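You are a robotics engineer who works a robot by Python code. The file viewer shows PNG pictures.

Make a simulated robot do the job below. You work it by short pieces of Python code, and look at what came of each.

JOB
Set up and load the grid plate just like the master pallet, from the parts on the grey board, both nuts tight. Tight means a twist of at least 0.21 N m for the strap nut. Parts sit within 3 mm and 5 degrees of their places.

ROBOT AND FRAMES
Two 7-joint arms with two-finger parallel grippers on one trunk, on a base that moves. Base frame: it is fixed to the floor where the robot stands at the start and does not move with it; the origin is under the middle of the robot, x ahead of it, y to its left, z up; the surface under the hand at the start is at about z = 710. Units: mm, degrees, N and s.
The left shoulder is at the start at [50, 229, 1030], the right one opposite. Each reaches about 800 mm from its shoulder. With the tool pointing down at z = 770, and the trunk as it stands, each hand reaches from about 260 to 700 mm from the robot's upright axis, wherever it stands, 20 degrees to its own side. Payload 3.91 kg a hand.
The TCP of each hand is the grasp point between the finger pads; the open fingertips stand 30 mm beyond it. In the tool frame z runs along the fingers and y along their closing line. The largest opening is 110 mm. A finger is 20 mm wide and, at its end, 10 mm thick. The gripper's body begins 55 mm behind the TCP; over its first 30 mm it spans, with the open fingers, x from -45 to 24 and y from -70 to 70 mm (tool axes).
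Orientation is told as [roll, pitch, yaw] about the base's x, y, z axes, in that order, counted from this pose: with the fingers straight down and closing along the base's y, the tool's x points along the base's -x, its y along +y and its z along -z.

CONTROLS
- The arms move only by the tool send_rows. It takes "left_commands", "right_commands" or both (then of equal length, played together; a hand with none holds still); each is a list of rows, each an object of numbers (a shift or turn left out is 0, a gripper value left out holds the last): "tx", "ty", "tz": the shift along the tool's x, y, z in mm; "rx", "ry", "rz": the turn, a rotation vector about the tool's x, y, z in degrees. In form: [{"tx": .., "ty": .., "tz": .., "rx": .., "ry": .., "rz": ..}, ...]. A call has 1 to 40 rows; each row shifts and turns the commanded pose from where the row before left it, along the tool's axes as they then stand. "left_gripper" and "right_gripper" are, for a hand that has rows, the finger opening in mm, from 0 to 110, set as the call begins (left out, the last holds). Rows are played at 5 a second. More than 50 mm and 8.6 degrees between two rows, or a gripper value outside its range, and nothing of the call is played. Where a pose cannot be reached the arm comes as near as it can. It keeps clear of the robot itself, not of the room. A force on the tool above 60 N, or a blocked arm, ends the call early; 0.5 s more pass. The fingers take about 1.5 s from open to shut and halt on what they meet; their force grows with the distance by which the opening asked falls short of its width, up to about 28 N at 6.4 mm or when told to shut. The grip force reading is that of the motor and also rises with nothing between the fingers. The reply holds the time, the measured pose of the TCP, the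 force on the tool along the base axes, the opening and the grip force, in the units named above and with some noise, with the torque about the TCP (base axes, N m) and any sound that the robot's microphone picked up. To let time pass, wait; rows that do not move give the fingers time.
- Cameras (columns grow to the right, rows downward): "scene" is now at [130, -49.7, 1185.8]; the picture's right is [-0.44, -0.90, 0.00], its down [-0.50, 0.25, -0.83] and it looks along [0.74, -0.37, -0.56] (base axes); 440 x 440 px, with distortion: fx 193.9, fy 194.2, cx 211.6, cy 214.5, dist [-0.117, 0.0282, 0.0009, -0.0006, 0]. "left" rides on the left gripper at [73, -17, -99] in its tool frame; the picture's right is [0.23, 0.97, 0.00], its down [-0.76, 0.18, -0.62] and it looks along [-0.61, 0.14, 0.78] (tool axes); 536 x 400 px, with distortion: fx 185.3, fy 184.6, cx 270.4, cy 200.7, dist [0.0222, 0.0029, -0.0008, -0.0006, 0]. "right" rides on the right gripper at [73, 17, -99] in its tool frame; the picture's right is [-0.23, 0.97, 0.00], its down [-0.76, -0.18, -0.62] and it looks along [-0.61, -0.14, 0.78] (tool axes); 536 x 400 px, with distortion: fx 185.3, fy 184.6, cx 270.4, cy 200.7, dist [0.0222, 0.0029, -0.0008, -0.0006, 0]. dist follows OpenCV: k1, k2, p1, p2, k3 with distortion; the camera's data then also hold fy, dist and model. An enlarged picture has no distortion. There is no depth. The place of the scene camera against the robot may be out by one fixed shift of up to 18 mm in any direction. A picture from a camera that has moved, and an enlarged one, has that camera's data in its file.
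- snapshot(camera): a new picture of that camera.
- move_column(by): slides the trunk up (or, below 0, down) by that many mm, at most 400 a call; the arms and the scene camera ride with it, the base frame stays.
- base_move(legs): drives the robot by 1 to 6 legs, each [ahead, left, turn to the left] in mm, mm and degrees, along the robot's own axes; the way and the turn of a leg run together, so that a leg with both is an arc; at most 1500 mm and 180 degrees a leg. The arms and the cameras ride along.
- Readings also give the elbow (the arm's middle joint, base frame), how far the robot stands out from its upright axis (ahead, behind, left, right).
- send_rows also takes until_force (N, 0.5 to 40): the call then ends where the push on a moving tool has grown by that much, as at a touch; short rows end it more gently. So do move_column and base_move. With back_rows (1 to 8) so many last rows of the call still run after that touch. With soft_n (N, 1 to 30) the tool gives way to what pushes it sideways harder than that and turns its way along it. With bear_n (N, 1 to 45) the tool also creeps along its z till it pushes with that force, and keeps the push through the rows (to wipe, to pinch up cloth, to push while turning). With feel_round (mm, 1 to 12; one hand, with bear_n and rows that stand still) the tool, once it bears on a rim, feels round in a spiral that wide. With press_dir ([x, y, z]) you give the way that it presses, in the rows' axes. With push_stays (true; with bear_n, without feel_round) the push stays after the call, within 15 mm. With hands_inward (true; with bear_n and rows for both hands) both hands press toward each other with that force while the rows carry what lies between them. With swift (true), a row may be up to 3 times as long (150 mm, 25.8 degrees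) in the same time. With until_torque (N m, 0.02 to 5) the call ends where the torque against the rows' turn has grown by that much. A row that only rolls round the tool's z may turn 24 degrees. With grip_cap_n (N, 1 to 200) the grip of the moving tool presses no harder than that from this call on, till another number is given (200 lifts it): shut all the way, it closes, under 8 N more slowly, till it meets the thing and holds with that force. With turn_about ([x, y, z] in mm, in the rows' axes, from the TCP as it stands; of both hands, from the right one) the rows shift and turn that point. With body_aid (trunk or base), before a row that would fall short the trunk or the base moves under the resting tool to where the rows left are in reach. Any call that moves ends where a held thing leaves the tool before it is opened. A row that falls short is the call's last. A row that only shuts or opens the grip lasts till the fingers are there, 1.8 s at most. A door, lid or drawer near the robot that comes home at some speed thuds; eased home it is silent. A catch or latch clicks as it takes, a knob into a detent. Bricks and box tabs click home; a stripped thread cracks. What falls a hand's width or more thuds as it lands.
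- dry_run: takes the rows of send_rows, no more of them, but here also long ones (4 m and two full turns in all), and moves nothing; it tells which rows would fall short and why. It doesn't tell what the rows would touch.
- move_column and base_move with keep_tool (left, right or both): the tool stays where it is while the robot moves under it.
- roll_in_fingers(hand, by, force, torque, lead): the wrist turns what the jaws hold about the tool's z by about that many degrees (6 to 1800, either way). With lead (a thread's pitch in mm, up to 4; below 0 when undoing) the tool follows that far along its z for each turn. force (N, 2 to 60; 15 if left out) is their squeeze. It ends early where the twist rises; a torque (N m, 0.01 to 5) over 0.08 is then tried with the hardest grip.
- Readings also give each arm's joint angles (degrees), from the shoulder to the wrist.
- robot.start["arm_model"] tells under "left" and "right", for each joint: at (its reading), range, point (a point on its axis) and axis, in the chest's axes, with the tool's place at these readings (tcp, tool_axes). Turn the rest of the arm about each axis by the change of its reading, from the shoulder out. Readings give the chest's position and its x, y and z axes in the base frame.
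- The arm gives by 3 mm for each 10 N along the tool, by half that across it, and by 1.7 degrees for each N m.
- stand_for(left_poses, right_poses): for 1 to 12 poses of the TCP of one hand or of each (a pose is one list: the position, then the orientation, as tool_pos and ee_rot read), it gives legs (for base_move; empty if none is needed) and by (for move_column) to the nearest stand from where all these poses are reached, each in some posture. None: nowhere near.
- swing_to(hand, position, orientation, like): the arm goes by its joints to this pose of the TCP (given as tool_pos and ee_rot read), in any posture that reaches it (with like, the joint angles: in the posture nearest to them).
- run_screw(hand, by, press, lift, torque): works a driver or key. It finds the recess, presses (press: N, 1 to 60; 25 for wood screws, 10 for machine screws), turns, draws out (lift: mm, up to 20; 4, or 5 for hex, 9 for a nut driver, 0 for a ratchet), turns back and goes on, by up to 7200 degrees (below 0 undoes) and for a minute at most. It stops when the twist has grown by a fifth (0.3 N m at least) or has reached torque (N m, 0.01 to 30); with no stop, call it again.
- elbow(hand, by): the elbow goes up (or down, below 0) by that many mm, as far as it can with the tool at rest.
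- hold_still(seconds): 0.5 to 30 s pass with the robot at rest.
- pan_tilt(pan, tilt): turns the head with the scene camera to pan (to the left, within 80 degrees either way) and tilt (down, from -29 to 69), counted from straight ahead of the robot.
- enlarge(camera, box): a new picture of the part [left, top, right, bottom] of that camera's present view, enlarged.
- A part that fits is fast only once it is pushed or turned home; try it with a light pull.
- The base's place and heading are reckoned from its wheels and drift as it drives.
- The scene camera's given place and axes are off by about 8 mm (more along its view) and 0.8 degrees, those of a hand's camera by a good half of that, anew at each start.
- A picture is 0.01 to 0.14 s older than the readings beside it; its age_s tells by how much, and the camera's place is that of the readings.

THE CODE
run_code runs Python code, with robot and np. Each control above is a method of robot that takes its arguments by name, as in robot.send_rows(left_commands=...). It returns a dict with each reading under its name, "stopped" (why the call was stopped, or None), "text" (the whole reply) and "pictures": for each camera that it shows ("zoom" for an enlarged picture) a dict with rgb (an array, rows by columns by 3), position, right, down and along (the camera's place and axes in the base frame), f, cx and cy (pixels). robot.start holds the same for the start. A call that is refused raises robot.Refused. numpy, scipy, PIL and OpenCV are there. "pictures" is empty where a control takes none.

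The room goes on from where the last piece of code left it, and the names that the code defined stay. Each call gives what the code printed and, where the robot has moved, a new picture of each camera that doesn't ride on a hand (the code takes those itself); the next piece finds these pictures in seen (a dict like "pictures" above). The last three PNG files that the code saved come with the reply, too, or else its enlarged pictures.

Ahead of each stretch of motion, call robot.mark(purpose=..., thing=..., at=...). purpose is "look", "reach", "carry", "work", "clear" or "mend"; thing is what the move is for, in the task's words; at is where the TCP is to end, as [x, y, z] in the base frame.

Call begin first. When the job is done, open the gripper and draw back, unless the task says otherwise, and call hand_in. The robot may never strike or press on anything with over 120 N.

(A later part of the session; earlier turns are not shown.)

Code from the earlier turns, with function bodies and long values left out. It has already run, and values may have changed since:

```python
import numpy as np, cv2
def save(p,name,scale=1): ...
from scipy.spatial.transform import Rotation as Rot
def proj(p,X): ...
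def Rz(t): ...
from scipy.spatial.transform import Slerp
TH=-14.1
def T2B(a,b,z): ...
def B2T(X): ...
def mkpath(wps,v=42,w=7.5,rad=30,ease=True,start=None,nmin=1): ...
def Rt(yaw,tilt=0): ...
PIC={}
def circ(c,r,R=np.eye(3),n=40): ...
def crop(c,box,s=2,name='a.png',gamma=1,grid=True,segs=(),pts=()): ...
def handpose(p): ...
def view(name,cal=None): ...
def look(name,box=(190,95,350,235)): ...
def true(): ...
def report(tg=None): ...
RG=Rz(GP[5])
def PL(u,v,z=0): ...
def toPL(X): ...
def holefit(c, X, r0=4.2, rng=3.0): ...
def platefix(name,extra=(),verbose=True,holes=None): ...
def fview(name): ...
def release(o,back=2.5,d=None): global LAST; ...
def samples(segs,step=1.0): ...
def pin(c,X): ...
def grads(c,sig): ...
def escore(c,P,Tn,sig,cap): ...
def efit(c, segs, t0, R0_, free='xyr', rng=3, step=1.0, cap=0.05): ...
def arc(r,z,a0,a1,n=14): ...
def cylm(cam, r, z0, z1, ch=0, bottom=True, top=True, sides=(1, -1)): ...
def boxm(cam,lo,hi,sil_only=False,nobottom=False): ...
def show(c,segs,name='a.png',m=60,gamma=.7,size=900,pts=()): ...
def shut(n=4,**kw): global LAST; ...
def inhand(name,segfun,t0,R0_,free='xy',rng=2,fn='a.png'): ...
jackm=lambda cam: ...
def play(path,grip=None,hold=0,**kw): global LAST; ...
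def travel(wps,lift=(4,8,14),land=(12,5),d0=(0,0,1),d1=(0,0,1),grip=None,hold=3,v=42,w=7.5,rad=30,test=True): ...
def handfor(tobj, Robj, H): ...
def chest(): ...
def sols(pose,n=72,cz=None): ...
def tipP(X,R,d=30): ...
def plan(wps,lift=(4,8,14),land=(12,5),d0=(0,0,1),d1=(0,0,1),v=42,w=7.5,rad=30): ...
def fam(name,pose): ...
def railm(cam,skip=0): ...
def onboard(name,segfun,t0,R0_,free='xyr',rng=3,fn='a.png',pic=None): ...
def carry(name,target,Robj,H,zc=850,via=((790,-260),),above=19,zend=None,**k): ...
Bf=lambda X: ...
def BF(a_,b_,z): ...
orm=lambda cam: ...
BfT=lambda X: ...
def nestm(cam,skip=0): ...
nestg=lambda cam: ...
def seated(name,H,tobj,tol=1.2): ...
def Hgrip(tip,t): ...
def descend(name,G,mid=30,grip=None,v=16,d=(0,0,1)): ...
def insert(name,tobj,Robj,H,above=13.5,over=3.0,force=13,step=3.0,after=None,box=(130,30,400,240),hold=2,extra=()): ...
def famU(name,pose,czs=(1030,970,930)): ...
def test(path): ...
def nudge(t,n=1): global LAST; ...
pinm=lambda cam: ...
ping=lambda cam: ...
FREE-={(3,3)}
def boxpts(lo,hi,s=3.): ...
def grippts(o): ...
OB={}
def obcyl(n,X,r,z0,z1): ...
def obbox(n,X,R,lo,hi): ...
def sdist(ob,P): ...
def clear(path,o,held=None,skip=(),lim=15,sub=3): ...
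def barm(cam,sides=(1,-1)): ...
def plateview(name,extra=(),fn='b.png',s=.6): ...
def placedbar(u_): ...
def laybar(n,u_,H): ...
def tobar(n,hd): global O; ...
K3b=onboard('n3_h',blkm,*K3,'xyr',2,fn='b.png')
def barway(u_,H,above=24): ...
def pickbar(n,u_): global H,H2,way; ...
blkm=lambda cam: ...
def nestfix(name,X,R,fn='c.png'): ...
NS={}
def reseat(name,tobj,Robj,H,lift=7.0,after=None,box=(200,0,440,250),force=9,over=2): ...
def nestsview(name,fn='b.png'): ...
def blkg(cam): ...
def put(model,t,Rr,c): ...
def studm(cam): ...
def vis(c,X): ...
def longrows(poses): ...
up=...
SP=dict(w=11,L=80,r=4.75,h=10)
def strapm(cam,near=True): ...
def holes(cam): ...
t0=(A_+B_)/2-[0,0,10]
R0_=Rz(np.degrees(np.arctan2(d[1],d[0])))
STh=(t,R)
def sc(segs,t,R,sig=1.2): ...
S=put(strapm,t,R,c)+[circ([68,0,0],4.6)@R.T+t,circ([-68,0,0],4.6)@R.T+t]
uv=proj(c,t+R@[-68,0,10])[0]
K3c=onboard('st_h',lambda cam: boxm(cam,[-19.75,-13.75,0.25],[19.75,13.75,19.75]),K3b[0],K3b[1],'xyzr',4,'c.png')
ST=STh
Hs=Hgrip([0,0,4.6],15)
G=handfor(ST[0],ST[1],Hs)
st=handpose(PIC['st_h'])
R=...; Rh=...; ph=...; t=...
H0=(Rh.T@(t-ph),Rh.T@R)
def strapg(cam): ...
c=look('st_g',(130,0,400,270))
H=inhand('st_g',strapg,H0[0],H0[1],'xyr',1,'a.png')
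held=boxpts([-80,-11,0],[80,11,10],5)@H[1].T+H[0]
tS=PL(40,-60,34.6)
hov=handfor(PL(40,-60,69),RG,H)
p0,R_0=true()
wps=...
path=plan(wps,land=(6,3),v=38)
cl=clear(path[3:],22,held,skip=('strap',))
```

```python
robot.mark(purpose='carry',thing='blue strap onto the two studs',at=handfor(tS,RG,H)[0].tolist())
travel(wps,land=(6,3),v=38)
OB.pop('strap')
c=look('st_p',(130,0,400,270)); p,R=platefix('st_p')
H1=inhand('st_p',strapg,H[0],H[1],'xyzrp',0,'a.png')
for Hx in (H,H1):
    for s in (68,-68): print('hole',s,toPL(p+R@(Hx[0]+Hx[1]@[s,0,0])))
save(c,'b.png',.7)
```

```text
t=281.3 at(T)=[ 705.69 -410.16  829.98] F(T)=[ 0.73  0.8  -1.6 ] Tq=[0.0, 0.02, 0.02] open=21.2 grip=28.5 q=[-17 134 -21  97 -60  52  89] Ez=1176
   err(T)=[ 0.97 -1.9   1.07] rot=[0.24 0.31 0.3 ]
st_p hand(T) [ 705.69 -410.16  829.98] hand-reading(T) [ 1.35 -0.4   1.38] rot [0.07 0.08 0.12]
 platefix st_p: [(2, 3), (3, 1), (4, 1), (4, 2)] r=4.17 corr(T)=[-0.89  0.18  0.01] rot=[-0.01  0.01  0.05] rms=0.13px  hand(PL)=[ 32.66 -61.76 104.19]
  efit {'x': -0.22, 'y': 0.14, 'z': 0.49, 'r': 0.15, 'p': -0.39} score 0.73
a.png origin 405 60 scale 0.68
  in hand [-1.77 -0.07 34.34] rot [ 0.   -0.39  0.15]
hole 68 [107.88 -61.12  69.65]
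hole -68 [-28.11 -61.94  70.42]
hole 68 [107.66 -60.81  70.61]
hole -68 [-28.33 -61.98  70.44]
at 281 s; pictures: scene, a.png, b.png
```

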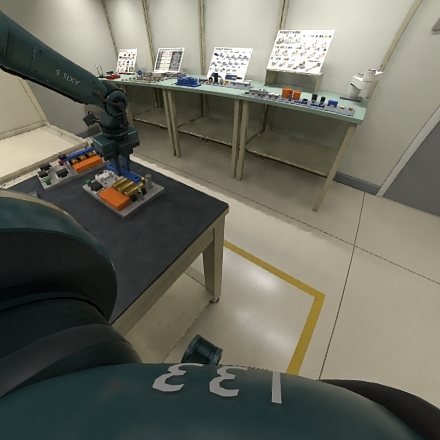

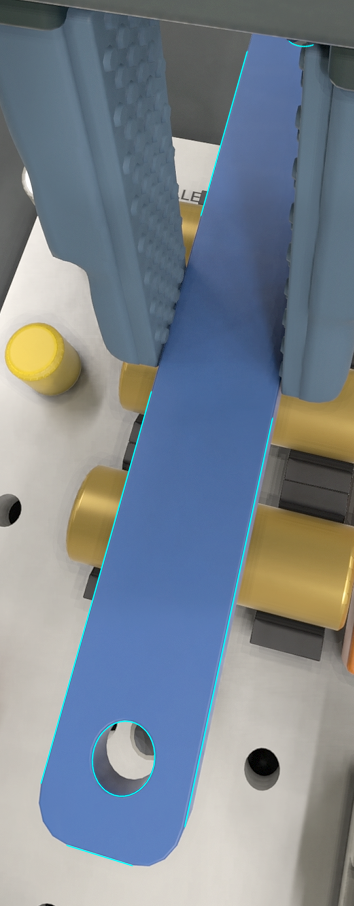

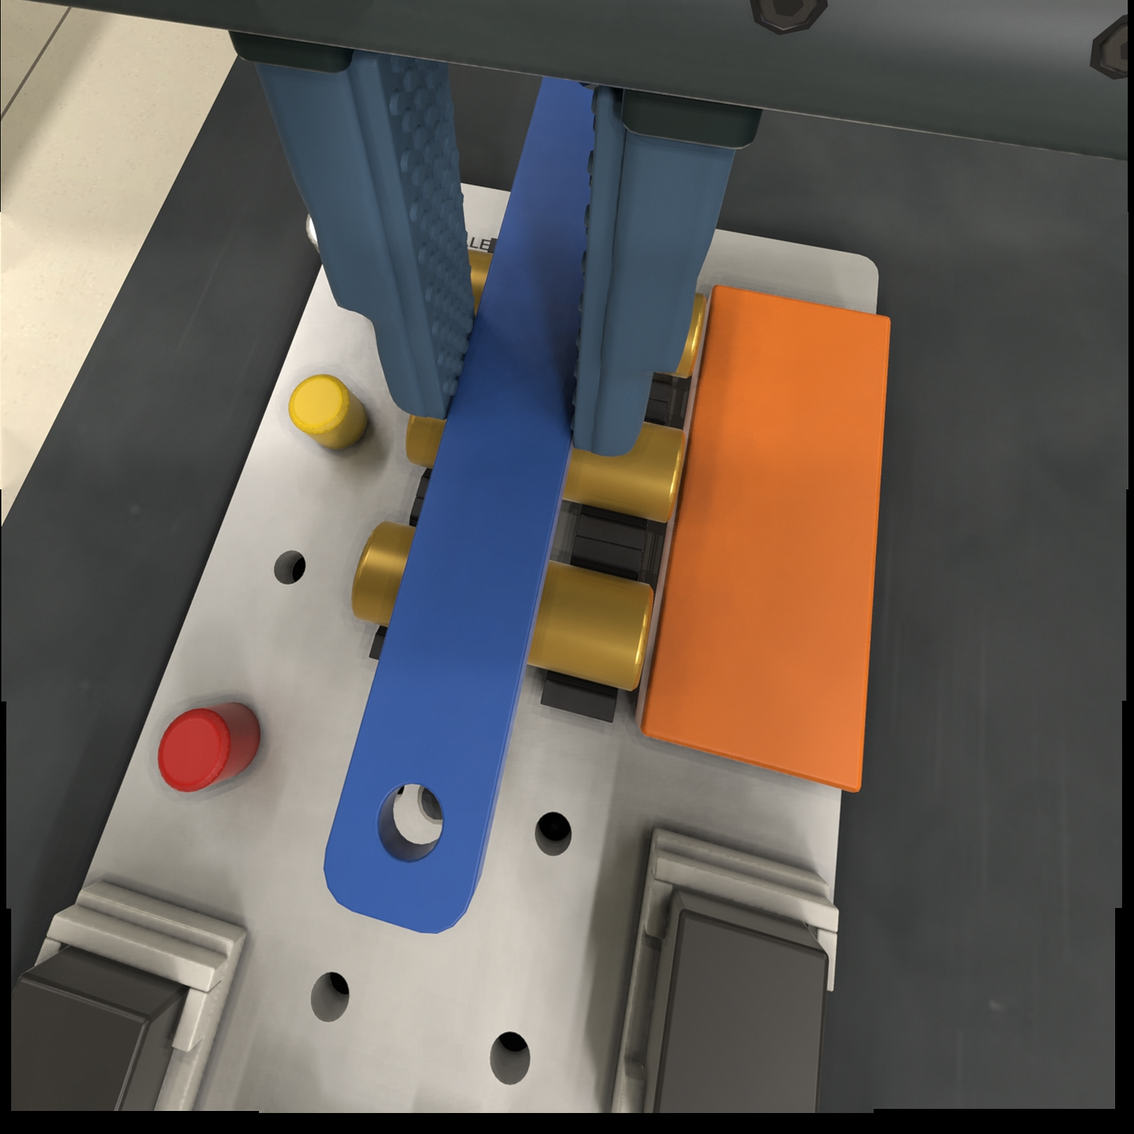

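```python
Hm=((H[0]+H1[0])/2,Slerp([0,1],Rot.from_matrix([H[1],H1[1]]))([.5]).as_matrix()[0])
st=PIC['st_p']['fix']
ps=[handfor(PL(40,-60,z),RG,Hm) for z in (66,63.5,62.2)]
play([st]+ps,hold=2); report()
c=look('st_q',(130,0,400,270)); p,R=platefix('st_q')
for Hx in (H,H1):
    for s in (68,-68): print('hole',s,toPL(p+R@(Hx[0]+Hx[1]@[s,0,0])))
c=fview('st_q'); o=p+R@Hm[0]; Ro=R@Hm[1]
S=put(strapg,o,Ro,c)+[circ(PL(108,-60,60),3),circ([68,0,0],4.6)@Ro.T+o]
uv=proj(c,PL(108,-60,66))[0]; _=crop(c,(uv[0]-150,uv[1]-150,uv[0]+150,uv[1]+170),2.5,'a.png',segs=S)
```

```text
t=282.5 at(T)=[ 704.68 -407.14  821.61] F(T)=[ 0.19  0.05 -0.5 ] Tq=[-0.01, 0.02, 0.03] open=21.2 grip=28.0 q=[-17 134 -22  98 -62  50  90] Ez=1178
st_q hand(T) [ 704.68 -407.13  821.6 ] hand-reading(T) [ 1.02  1.56 -0.5 ] rot [-0.    0.1   0.06]
 platefix st_q: [(2, 3), (3, 1), (4, 2)] r=4.17 corr(T)=[ 0.06 -0.29  0.03] rot=[-0.01 -0.    0.01] rms=0.13px  hand(PL)=[ 32.61 -59.21  95.83]
hole 68 [108.02 -59.59  61.7 ]
hole -68 [-27.98 -59.17  61.73]
hole 68 [107.8  -59.26  62.66]
hole -68 [-28.2  -59.2   61.75]
a.png origin 442 1011 scale 2.5
at 283 s; pictures: scene, a.png
```

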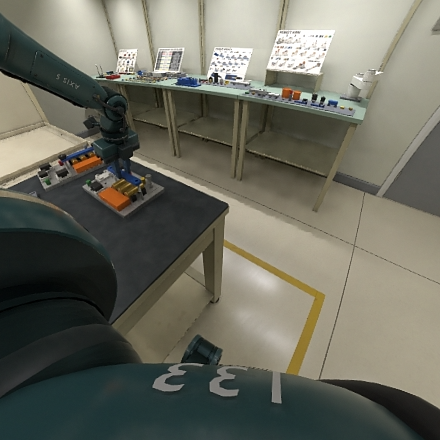

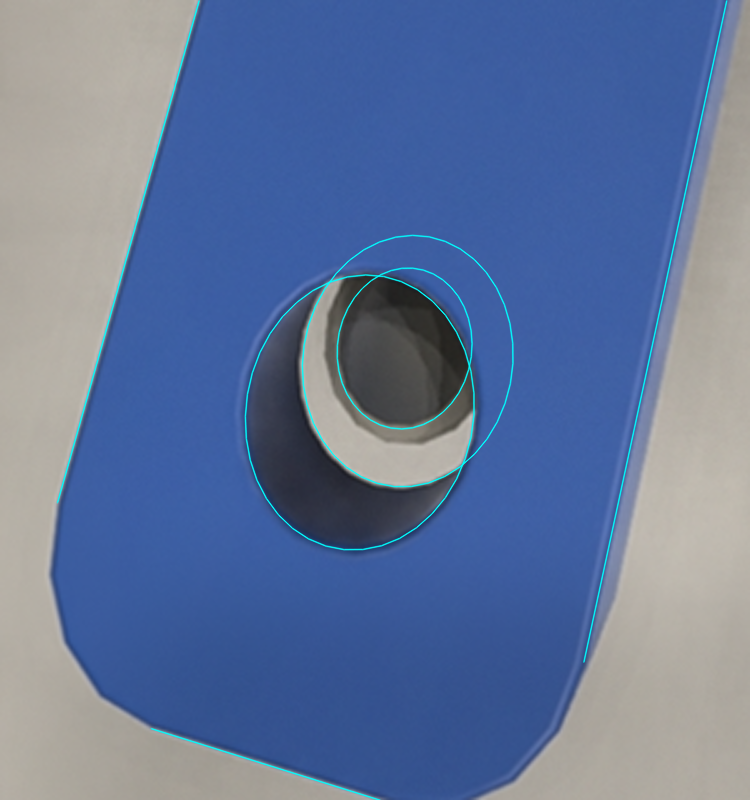

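```python
st=PIC['st_q']['fix']
ps=[handfor(PL(40,-60,z),RG,Hm) for z in (61.3,59.5,57,53,48.5,44,40,37,35,33.2)]
play([st]+ps,hold=2,until_force=7); report()
c=look('st_r',(130,0,400,270)); p,R=platefix('st_r')
H2=inhand('st_r',strapg,Hm[0],Hm[1],'xyzrp',0,'a.png')
for Hx in (Hm,H2):
    for s in (68,-68): print('hole',s,toPL(p+R@(Hx[0]+Hx[1]@[s,0,0])))
save(c,'b.png',.7)
```

```text
t=285.1 at(T)=[ 705.68 -407.85  793.24] F(T)=[ 1.67 -0.51  4.9 ] Tq=[-0.01, -0.06, 0.0] open=21.2 grip=28.3 q=[-22 132 -21  98 -63  47  92] Ez=1164
st_r hand(T) [ 705.68 -407.85  793.24] hand-reading(T) [ 1.33  0.67 -1.16] rot [ 0.01  0.02 -0.05]
 platefix st_r: [(2, 3), (3, 1)] r=4.15 corr(T)=[-0.13 -0.77  1.38] rot=[-0.02 -0.    0.03] rms=0.07px  hand(PL)=[ 33.42 -60.41  68.82]
  efit {'x': -0.26, 'y': 0.18, 'z': 0.81, 'r': -0.02, 'p': 0.21} score 0.7
a.png origin 405 55 scale 0.67
  in hand [-1.77 -0.19 33.75] rot [ 0.    0.21 -0.02]
hole 68 [108.7  -60.46  35.14]
hole -68 [-27.31 -60.19  34.77]
hole 68 [108.44 -60.3   35.69]
hole -68 [-27.57 -59.98  35.83]
at 285 s; pictures: scene, a.png, b.png
```

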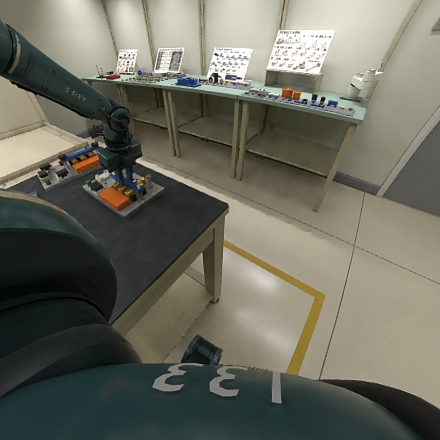

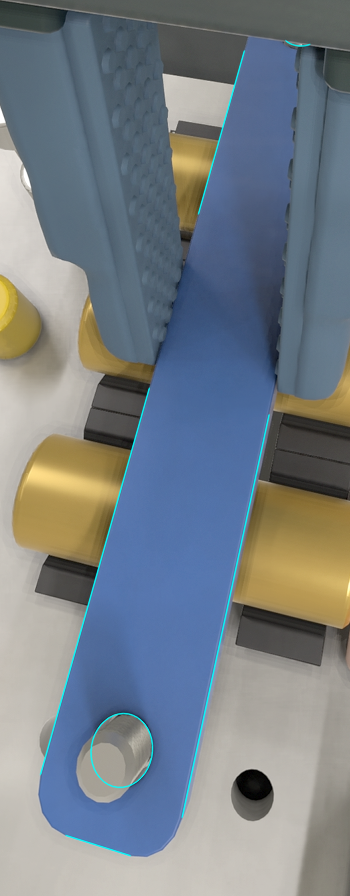

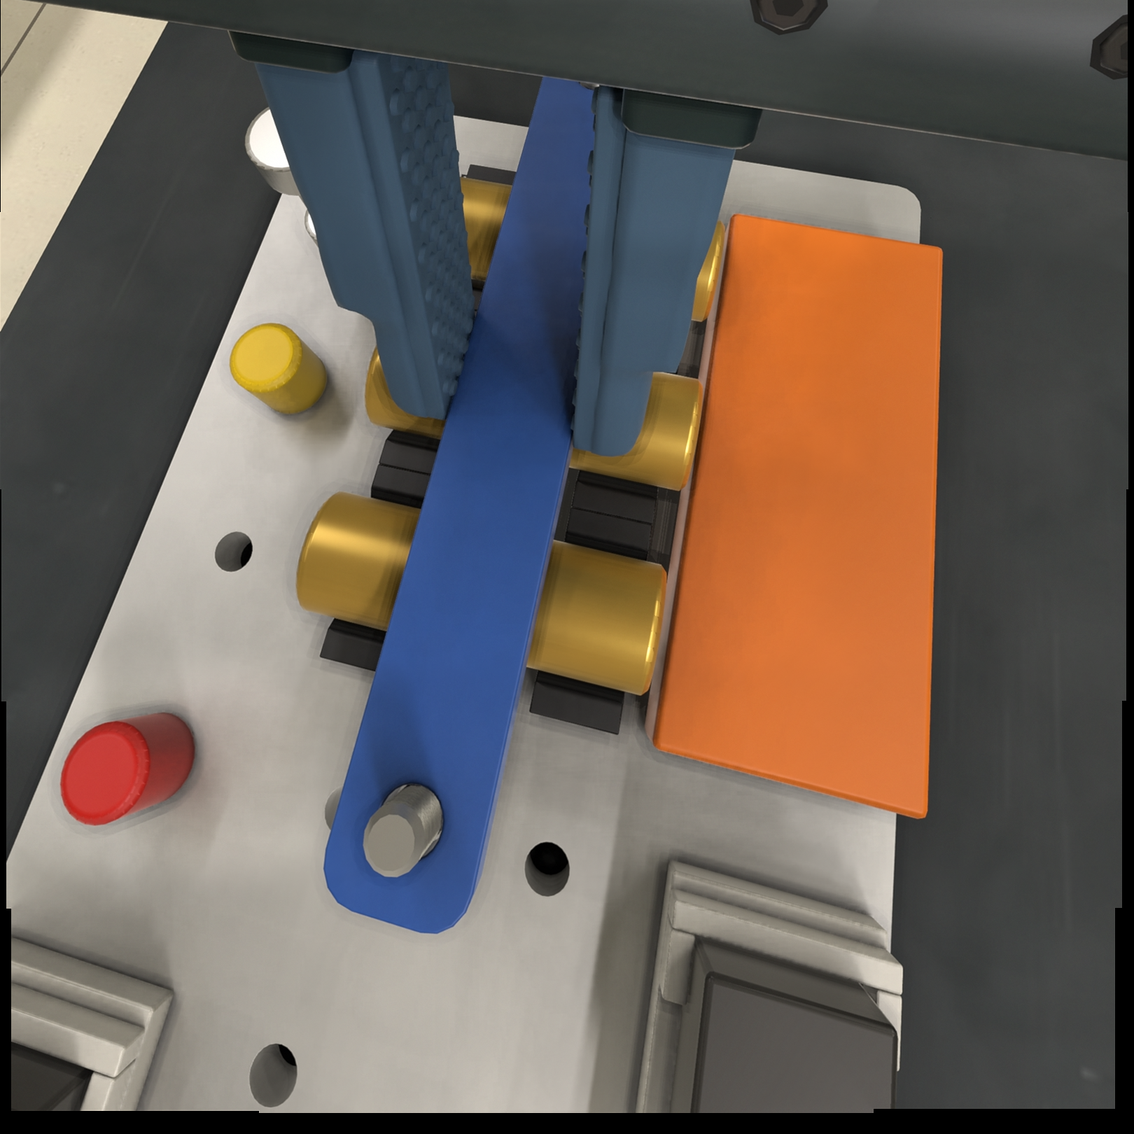

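```python
obbox('strapP',PL(40,-60,35),RG,[-80,-11,0],[80,11,10])
print(OB['stop'][3:],toPL(OB['stop'][1]))
KG=(K3c[0],K3c[1]@Rz(-90)); NG=(NS['N2'][0]+[0,0,8],NS['N2'][1]@Rz(90))
Hk=Hgrip([0,0,12.2],25); G=handfor(*KG,Hk); P=handfor(*NG,Hk)
hov=(G[0]+[0,0,22],G[1]); p0,R_0=true()
wps=[(np.r_[p0[:2],835],R_0),(T2B(800,-270,832),Rt(179,-19)),(T2B(960,-60,812),Rt(178,-24)),(np.r_[G[0][:2],800],G[1]),hov]
path=plan(wps,land=(8,4)); cl=clear(path[3:],52); ok=test(path)
seq=wps[:-1]+[G,(np.r_[G[0][:2],805],G[1]),(T2B(900,-280,825),Rt(179,-25)),(np.r_[P[0][:2],810],P[1]),P]
print(robot.dry_run(left_commands=longrows(seq))['text'][:300])
clear([P,(P[0]+[0,0,30],P[1])],50,skip=('plate',)); clear([hov,G],52)
famU('N2',P,(981,))
```

```text
(array([-54. , -22.8,   0. ]), array([54. , 22.8, 21.2])) [40.  -3.1  0. ]
  clearances: [('fingers', 'blk3', np.float64(11.6), 16)]
19 every row is in reach
every row is in reach
  clearances: [('fingers', 'N2', np.float64(2.0), 0), ('fingers', 'N3', np.float64(5.1), 0), ('fingers', 'K2', np.float64(9.7), 0)]
  clearances: [('fingers', 'board', np.float64(1.7), 1), ('fingers', 'blk3', np.float64(6.0), 1), ('fingers', 'blue', np.float64(13.9), 1)]
N2         | 981 D=525 m=35 [-31 109  -1  69 -88  59  79]
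at 285 s; pictures: scene
```

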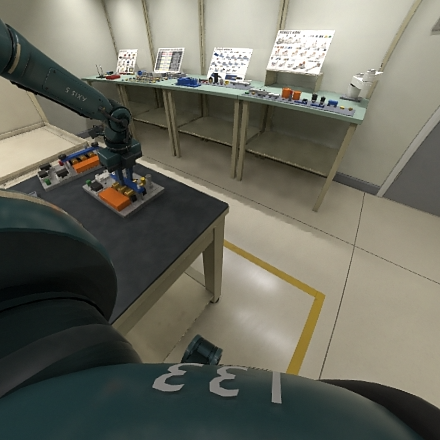

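```python
robot.mark(purpose='clear',thing='blue strap',at=(p0+[0,0,30]).tolist())
release(52,back=3)
robot.mark(purpose='reach',thing='third black block',at=G[0].tolist())
travel(wps,land=(8,4))
c=look('k3_h',(150,50,390,250))
blkx=lambda cam: boxm(cam,[-13.75,-19.75,0.25],[13.75,19.75,19.75])
K3d=onboard('k3_h',blkx,KG[0],KG[1],'xyzr',4,'a.png')
K3e=onboard('k3_h',blkx,KG[0],KG[1],'xyr',4,'b.png')
```

```text
t=285.8 at(T)=[ 705.48 -408.06  796.3 ] F(T)=[ 0.68  0.58 -0.1 ] Tq=[-0.03, -0.03, 0.01] open=52.5 grip=0.0 q=[-21 133 -21  98 -63  47  92] Ez=1165
t=290.3 at(T)=[999.13  -3.97 776.15] F(T)=[-0.19  0.78  0.3 ] Tq=[-0.03, -0.02, 0.0] open=52.5 grip=0.0 q=[  57  119 -108   51  -49   43    8] Ez=1050
   err(T)=[ 0.1  -0.53 -1.93] rot=[ 0.18  0.17 -0.18]
k3_h hand(T) [999.14  -3.97 776.16] hand-reading(T) [1.41 0.4  1.46] rot [-0.08  0.1   0.09]
  efit {'x': 0.92, 'y': 0.34, 'z': 0.87, 'r': 0.07} score 0.74
a.png origin 479 268 scale 2.04
  at(T) [1012.63   -3.67  717.57] yaw -2.33
  efit {'x': 0.86, 'y': 0.25, 'r': 0.11} score 0.72
b.png origin 480 269 scale 2.05
  at(T) [1012.57   -3.76  716.69] yaw -2.3
at 290 s; pictures: scene, a.png, b.png
```

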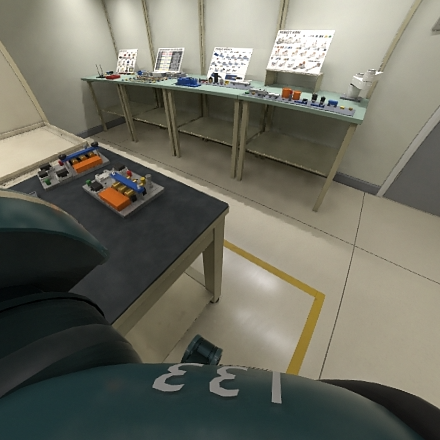

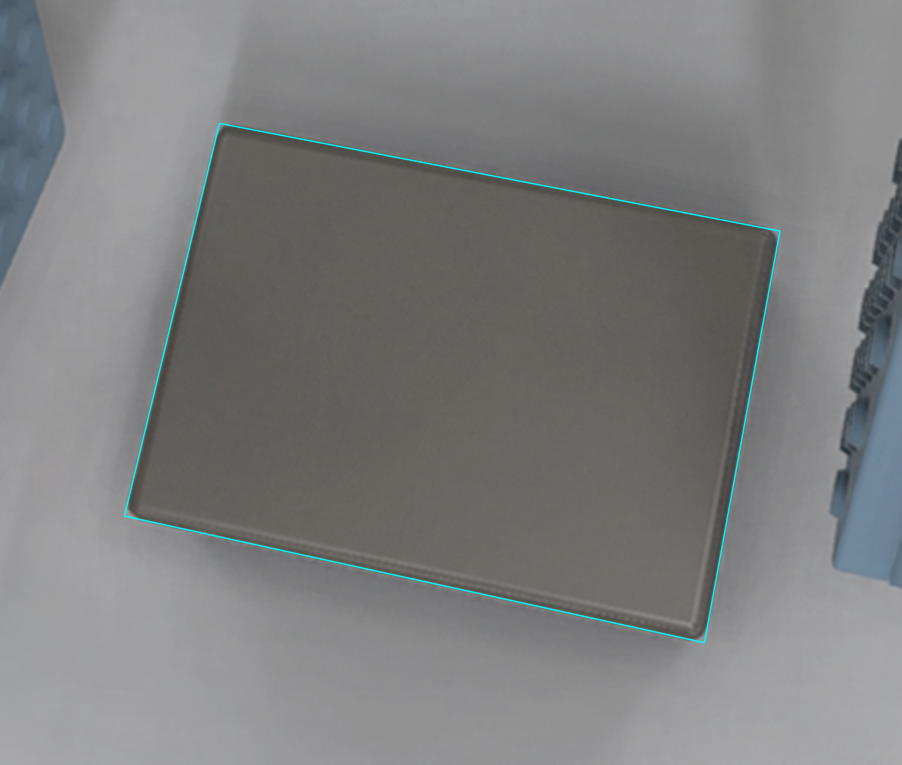

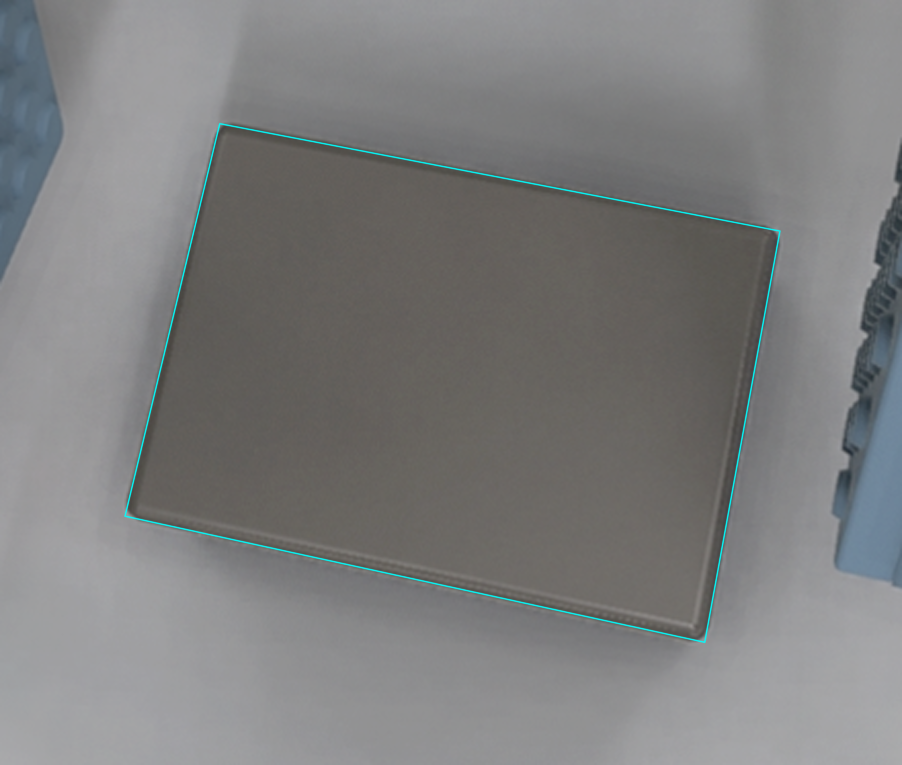

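```python
KG=((K3d[0]+K3e[0])/2,K3d[1]); G=handfor(*KG,Hk)
if descend('k3_h',G,mid=10):
    shut()
    c=look('k3_g',(150,50,390,250))
    def blkxg(cam): return [[[-13.75,-17,19.75],[-13.75,15,19.75]],[[13.75,-18,19.75],[13.75,18,19.75]],[[-13,-19.75,19.75],[13,-19.75,19.75]],[[9,19.75,19.75],[13,19.75,19.75]]]+([[[13.75,-18,.25],[13.75,18,.25]]] if cam[0]>20 else [])
    H=inhand('k3_g',blkxg,Hk[0],Hk[1],'xyr',1.5,'a.png')
    Hz=inhand('k3_g',blkxg,H[0],H[1],'xyzr',0,'b.png'); print(Hk[0])
```

```text
t=291.6 at(T)=[999.68  -2.37 757.32] F(T)=[ 0.14  0.66 -0.2 ] Tq=[0.0, -0.05, -0.01] open=52.5 grip=0.1 q=[  60  119 -111   51  -50   41    9] Ez=1038
   err(T)=[-0.25  0.83  0.8 ] rot=[-0.2  -0.14  0.28]
t=292.7 at(T)=[999.77  -2.34 757.22] F(T)=[ 0.17  0.56 -0.2 ] Tq=[-0.04, 0.02, -0.01] open=39.5 grip=27.9 q=[  60  119 -111   51  -50   41    9] Ez=1038
k3_g hand(T) [999.76  -2.34 757.23] hand-reading(T) [1.31 0.82 1.13] rot [-0.08  0.09 -0.11]
  efit {'x': 0.95, 'y': 0.24, 'r': 0.03} score 0.72
a.png origin 437 239 scale 2.01
  in hand [-4.29 -0.24 41.46] rot [-0.    0.    0.03]
  efit {'x': -0.0, 'y': -0.05, 'z': -0.22, 'r': 0.04} score 0.72
b.png origin 438 239 scale 2.01
  in hand [-4.39 -0.19 41.66] rot [-0.   -0.    0.04]
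[-5.16 -0.   41.06]
at 293 s; pictures: scene, a.png, b.png
```

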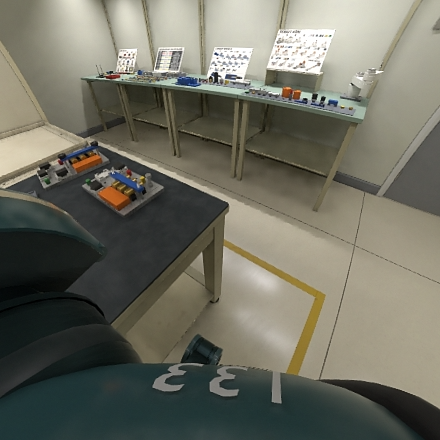

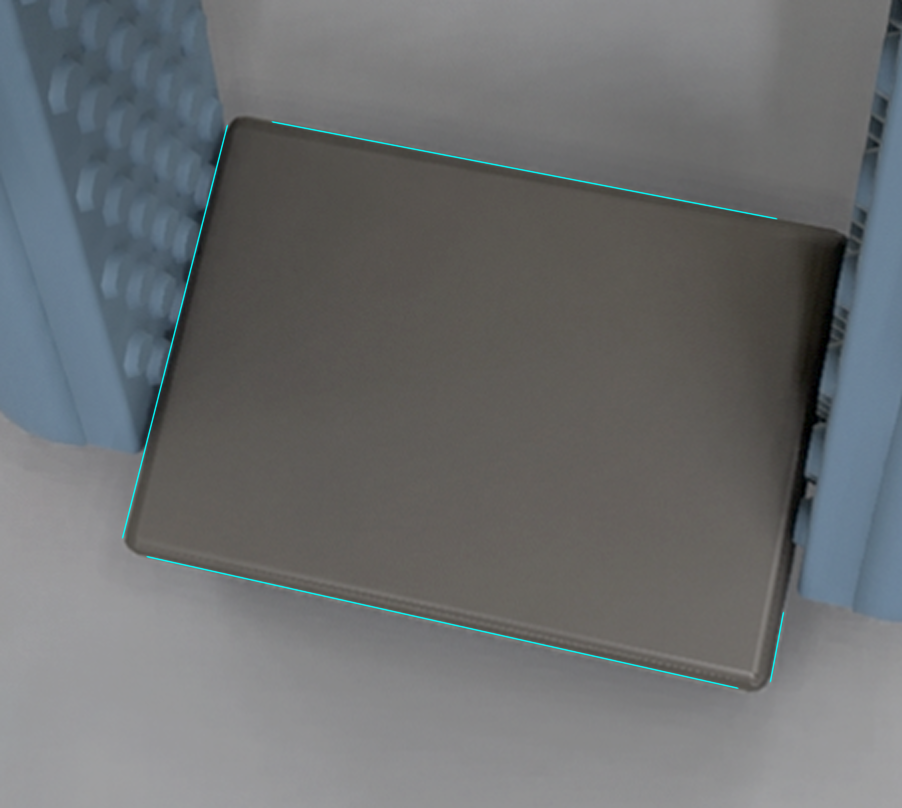

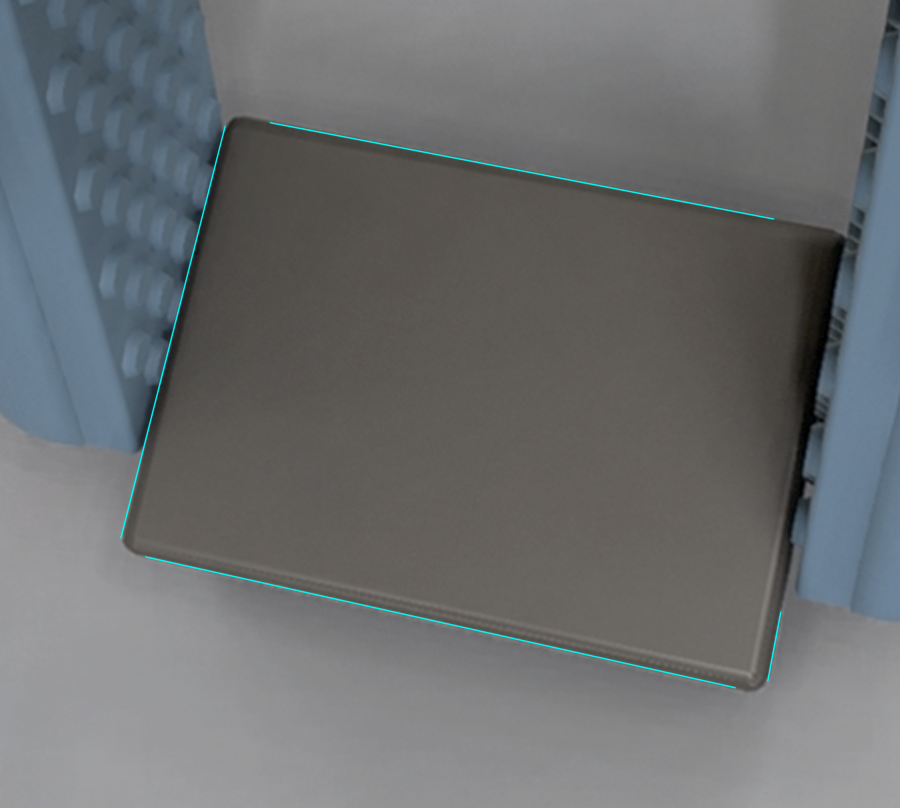

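```python
OB.pop('blk3',None)
held=boxpts([-14,-20,0],[14,20,20],4)@H[1].T+H[0]
hov=handfor(NG[0]+[0,0,12.5],NG[1],H); p0,R_0=true()
wps=[(np.r_[p0[:2],808],R_0),(T2B(905,-230,822),Rt(179,-25)),(np.r_[hov[0][:2],818],hov[1]),hov]
path=plan(wps,land=(10,4)); cl=clear(path[3:-2],40,held); ok=test(path)
if ok and cl>5:
    robot.mark(purpose='carry',thing='third black block into its nest',at=handfor(*NG,H)[0].tolist())
    travel(wps,land=(10,4))
    c=look('k3_p',(130,60,390,270)); p,R=platefix('k3_p')
    H1=inhand('k3_p',blkxg,H[0],H[1],'xyr',0,'b.png')
    print('block at',toPL(p+R@H1[0]),'want',toPL(NG[0]),'rot',B2T(np.degrees(Rot.from_matrix(R@H1[1]@NG[1].T).as_rotvec())))
    c=fview('k3_p'); _=show(c,put(nestm,*NS['N2'],c)+put(blkxg,p+R@H1[0],R@H1[1],c),'a.png',m=60,size=1100)
```

```text
clearances: []
18 every row is in reach
t=297.0 at(T)=[ 857.56 -407.07  786.4 ] F(T)=[-0.05  0.61 -2.  ] Tq=[0.04, 0.02, -0.01] open=39.5 grip=27.2 q=[-30 116 -12  70 -77  53  78] Ez=1089
   err(T)=[-1.03  1.4   0.71] rot=[ 0.02 -0.05 -0.33]
k3_p hand(T) [ 857.56 -407.07  786.4 ] hand-reading(T) [2.21 1.25 2.9 ] rot [-0.08 -0.03 -0.1 ]
 platefix k3_p: [(3, 2), (4, 1), (4, 2)] r=4.19 corr(T)=[-0.41 -0.72 -0.62] rot=[-0.   -0.01  0.02] rms=0.07px  hand(PL)=[185.02 -59.82  59.98]
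  efit {'x': -0.02, 'y': 0.0, 'r': -0.01} score 0.8
b.png origin 437 359 scale 2.01
  in hand [-4.31 -0.25 41.45] rot [ 0.   -0.   -0.01]
block at [198.66 -59.74  20.61] want [200.09 -60.36   8.  ] rot [ 0.02 -0.05 -0.31]
a.png origin 437 359 scale 2.15
at 297 s; pictures: scene, b.png, a.png
```

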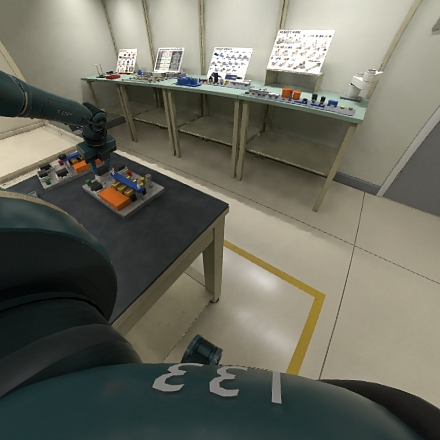

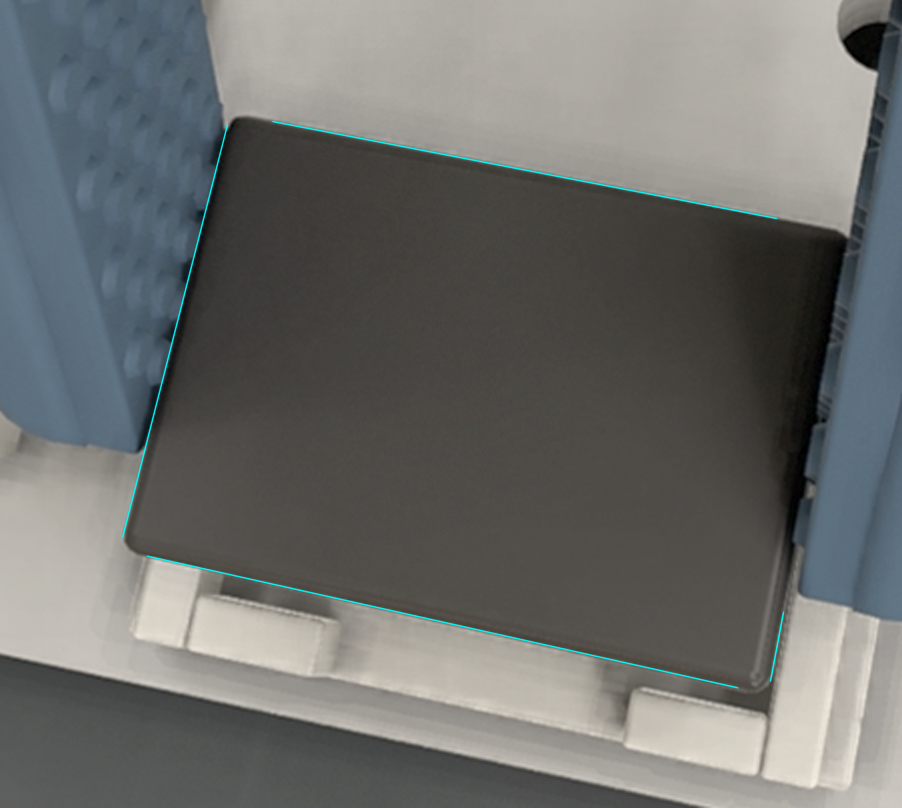

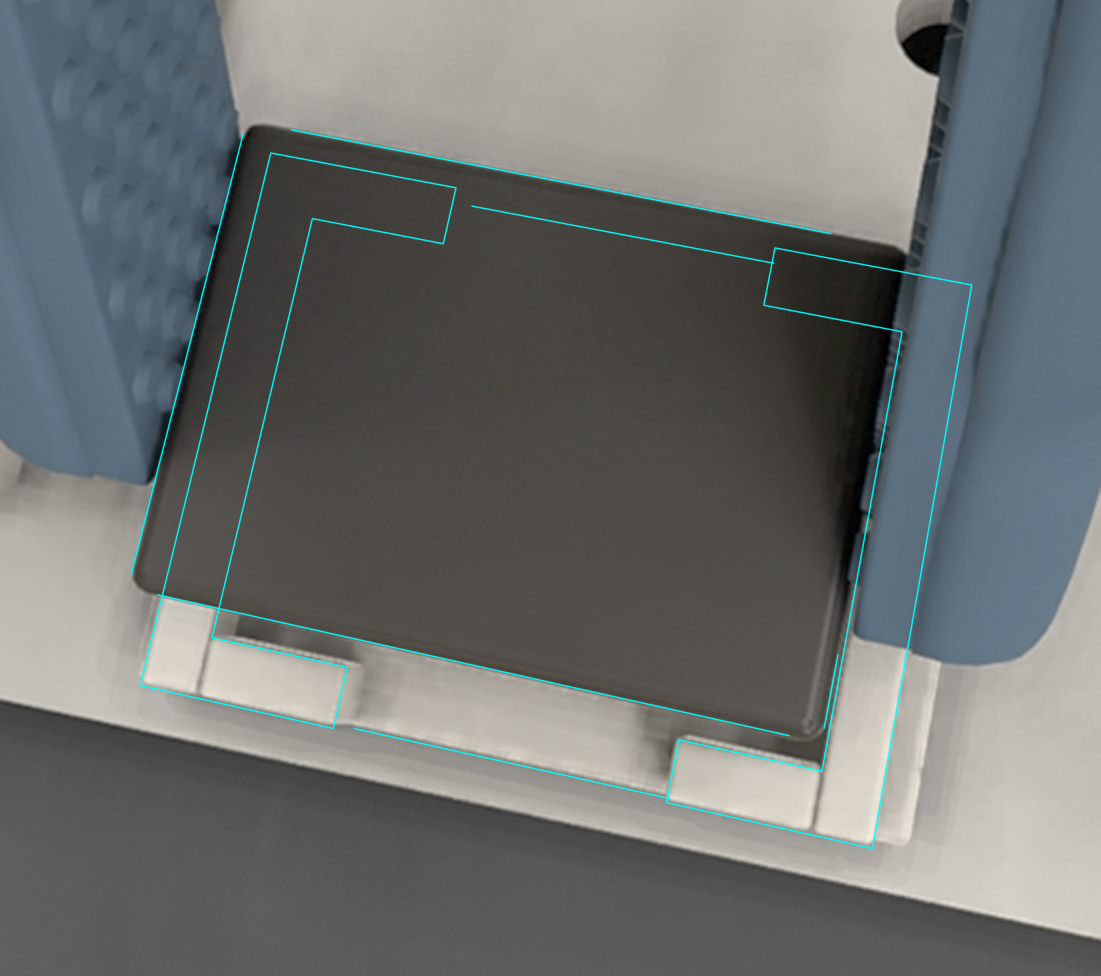

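```python
H=H1; tobj=NG[0]+(PL(-0.15,0.1,0)-PL(0,0,0)); Robj=NG[1]
ph,Rh=handfor(tobj,Robj,H)
play([PIC['k3_p']['fix'],(ph+up*9.7,Rh),(ph+up*8,Rh)],hold=2); report()
look('k3_q',(130,60,390,270)); p,R=platefix('k3_q')
print('block at',toPL(p+R@H[0]),'want',toPL(tobj),'rot',B2T(np.degrees(Rot.from_matrix(R@H[1]@Robj.T).as_rotvec())))
c=fview('k3_q'); _=show(c,put(nestm,*NS['N2'],c)+put(blkxg,p+R@H[0],R@H[1],c),'a.png',m=60,size=1000)
```

```text
t=297.9 at(T)=[ 858.67 -408.26  780.23] F(T)=[-0.07 -1.36 -2.2 ] Tq=[0.05, 0.02, 0.0] open=39.5 grip=28.2 q=[-32 116 -10  70 -77  53  78] Ez=1083
k3_q hand(T) [ 858.67 -408.25  780.24] hand-reading(T) [1.57 2.11 0.94] rot [ 0.03  0.07 -0.01]
 platefix k3_q: [(4, 2)] r=4.16 corr(T)=[-0.18 -0.73  0.21] rot=[-0.01  0.    0.  ] rms=0.02px  hand(PL)=[186.36 -61.01  54.65]
block at [199.91 -60.76  15.25] want [199.94 -60.26   8.  ] rot [0.09 0.07 0.16]
a.png origin 438 353 scale 1.91
at 298 s; pictures: scene, a.png
```

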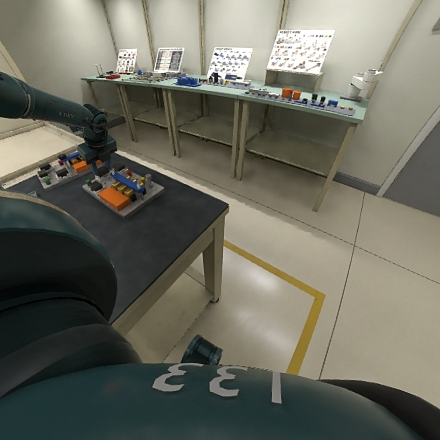

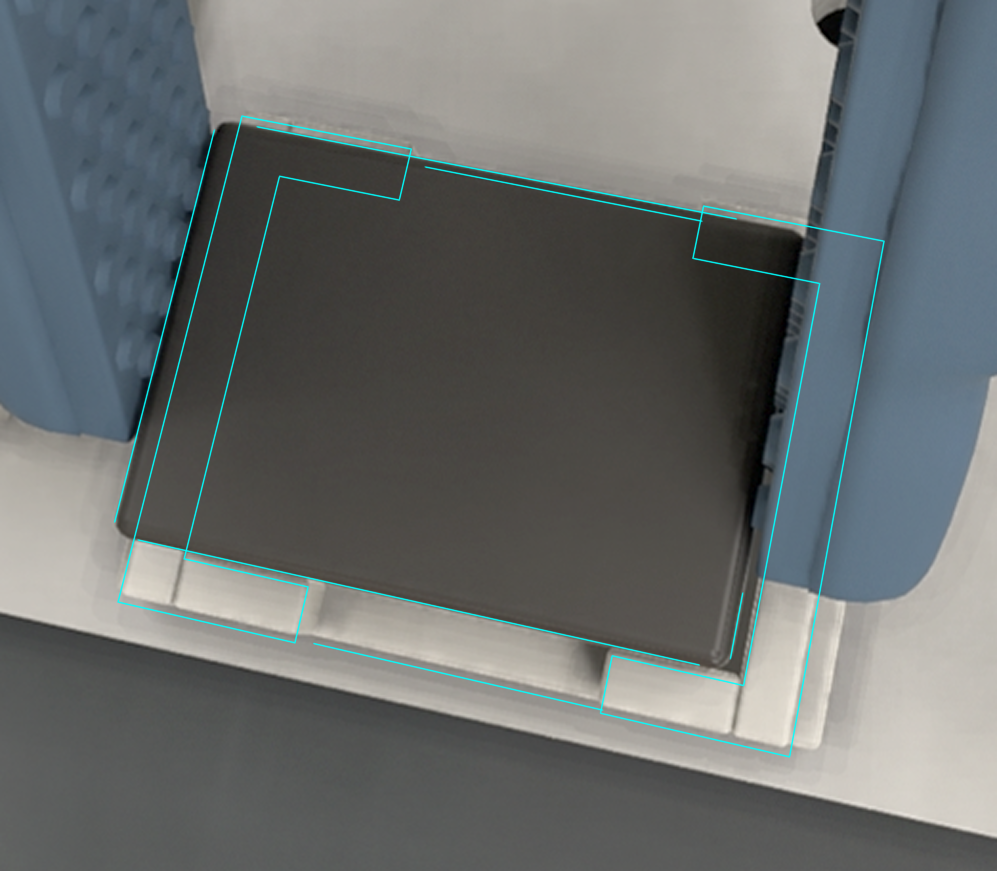

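```python
def nestv(cam):
    # visible edges of nest N2 in its own frame (x toward -v, y toward +u)
    return [[[24.6,18.5,14],[11.2,18.5,14]],[[-24.6,18.5,14],[-11.2,18.5,14]],[[-11,18.5,8],[11,18.5,8]],[[24.6,18.5,14],[24.6,14.5,14]],[[-24.6,18.5,14],[-24.6,9,14]],
      [[20.6,18.5,14],[20.6,15,14]],[[-20.6,18.5,14],[-20.6,9,14]],[[11.2,18.5,14],[11.2,15,14]],[[-11.2,18.5,14],[-11.2,14.5,14]],[[-11.2,14.5,14],[-20.6,14.5,14]],[[-11.2,-18.5,14],[-18,-18.5,14]],[[11.2,-18.5,14],[24,-18.5,14]]]
for n in ('k3_p','k3_q'):
    c=fview(n)
    for fr in ('xy','xyz'):
        t,R=onboard(n,nestv if n=='k3_q' else (lambda cam:nestv(cam)[:-2]),*NS['N2'],fr,1,'a.png' if n=='k3_q' else 'b.png',pic=c); print(n,fr,toPL(t))
print(PIC['k3_q']['holes'])
c=fview('k3_q')
for (i,j) in sorted(FREE): print((i,j),holefit(c,PL(40*i,-40*j)))
save(c,'c.png',.6)
```

```text
efit {'x': -0.0, 'y': -0.28} score 0.71
b.png origin 442 587 scale 1.9
  at(T) [ 871.94 -408.31  725.8 ] yaw -90.3
k3_p xy [199.81 -60.36   0.  ]
  efit {'x': 0.03, 'y': -0.26, 'z': -0.43} score 0.71
b.png origin 443 588 scale 1.91
  at(T) [ 871.96 -408.34  725.37] yaw -90.3
k3_p xyz [199.83 -60.39  -0.43]
  efit {'x': 0.23, 'y': -0.56} score 0.61
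a.png origin 439 350 scale 1.86
  at(T) [ 871.66 -408.54  725.8 ] yaw -90.3
k3_q xy [199.52 -60.59   0.  ]
  efit {'x': 0.33, 'y': -0.37, 'z': -3.25} score 0.67
a.png origin 444 357 scale 1.89
  at(T) [ 871.85 -408.63  722.55] yaw -90.3
k3_q xyz [199.71 -60.68  -3.25]
{(4, 2): array([-0.06, -0.09])}
(2, 3) None
(3, 1) None
(3, 2) None
(4, 1) None
(4, 2) (array([643.48, 313.  ]), array([-0.01,  0.01,  4.16]), np.int64(48))
at 298 s; pictures: b.png, a.png, c.png
```

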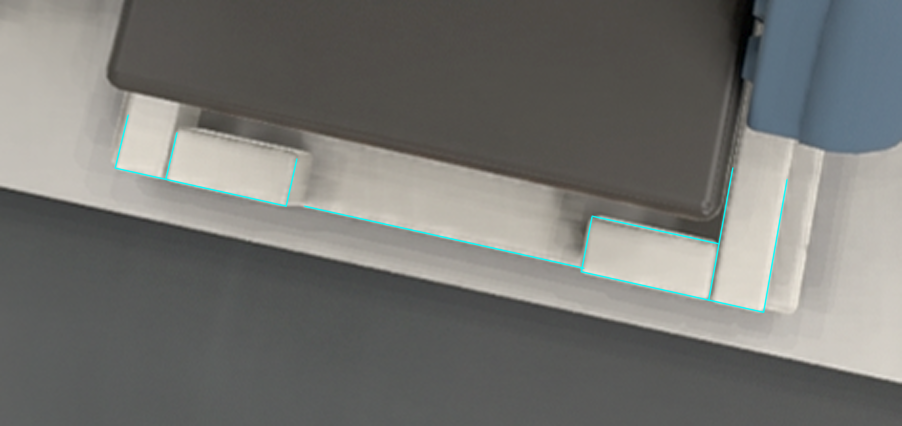

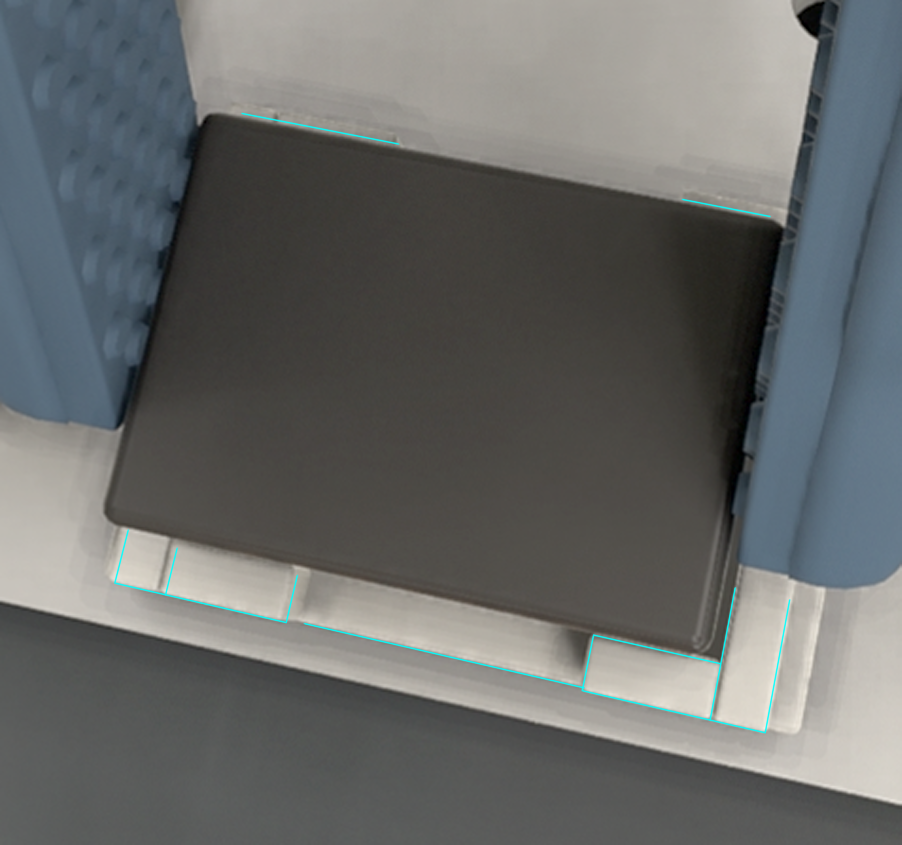

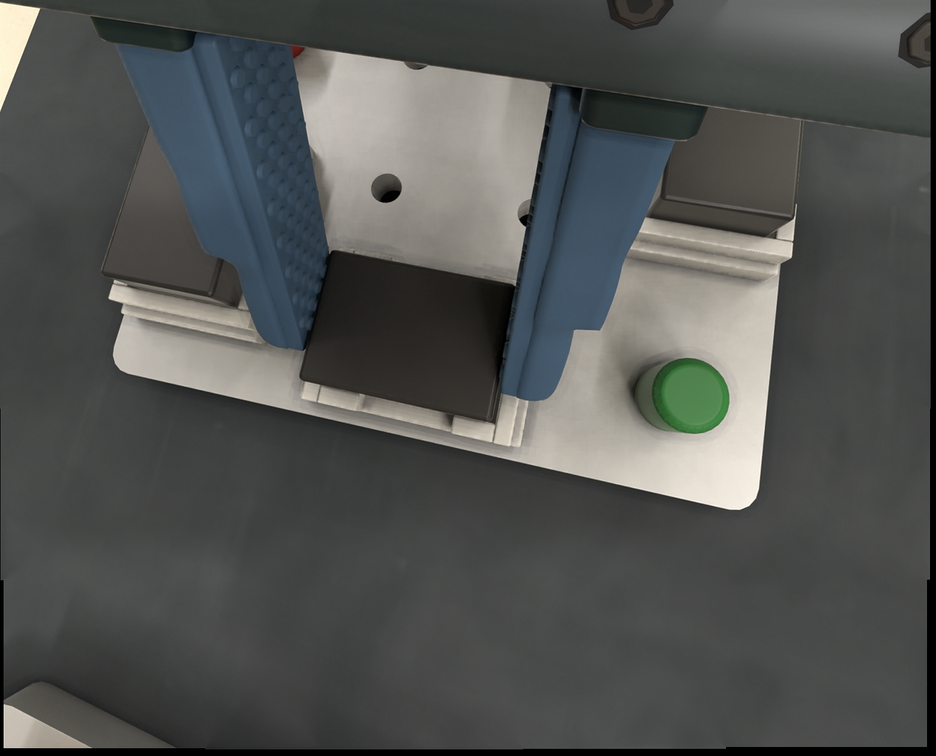

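```python
tq=PL(199.6,-60.6,7.3)
try:
    reseat('k3_q',tq,Robj,H,lift=7.4,after='k3_r',box=(130,60,390,270))
except Exception as e: print(e)
c=view('k3_r'); save(c,'a.png',.7)
```

```text
t=299.9 at(T)=[ 858.73 -409.01  772.89] F(T)=[-0.    2.47  3.7 ] Tq=[-0.01, -0.02, 0.03] open=39.5 grip=28.3 q=[-33 116 -10  70 -77  52  79] Ez=1080
k3_r hand(T) [ 858.73 -409.02  772.88] hand-reading(T) [0.91 1.37 0.58] rot [-0.08  0.07 -0.07]
 platefix k3_r: [(4, 2)] r=4.17 corr(T)=[-0.61  0.01  0.18] rot=[-0.    0.01 -0.  ] rms=0.01px  hand(PL)=[185.99 -61.03  47.26]
  object at [199.7  -60.89   7.9 ] wanted [199.6 -60.6   7.3] rot err [-0.09 -0.15  0.25]
at 300 s; pictures: scene, a.png
```

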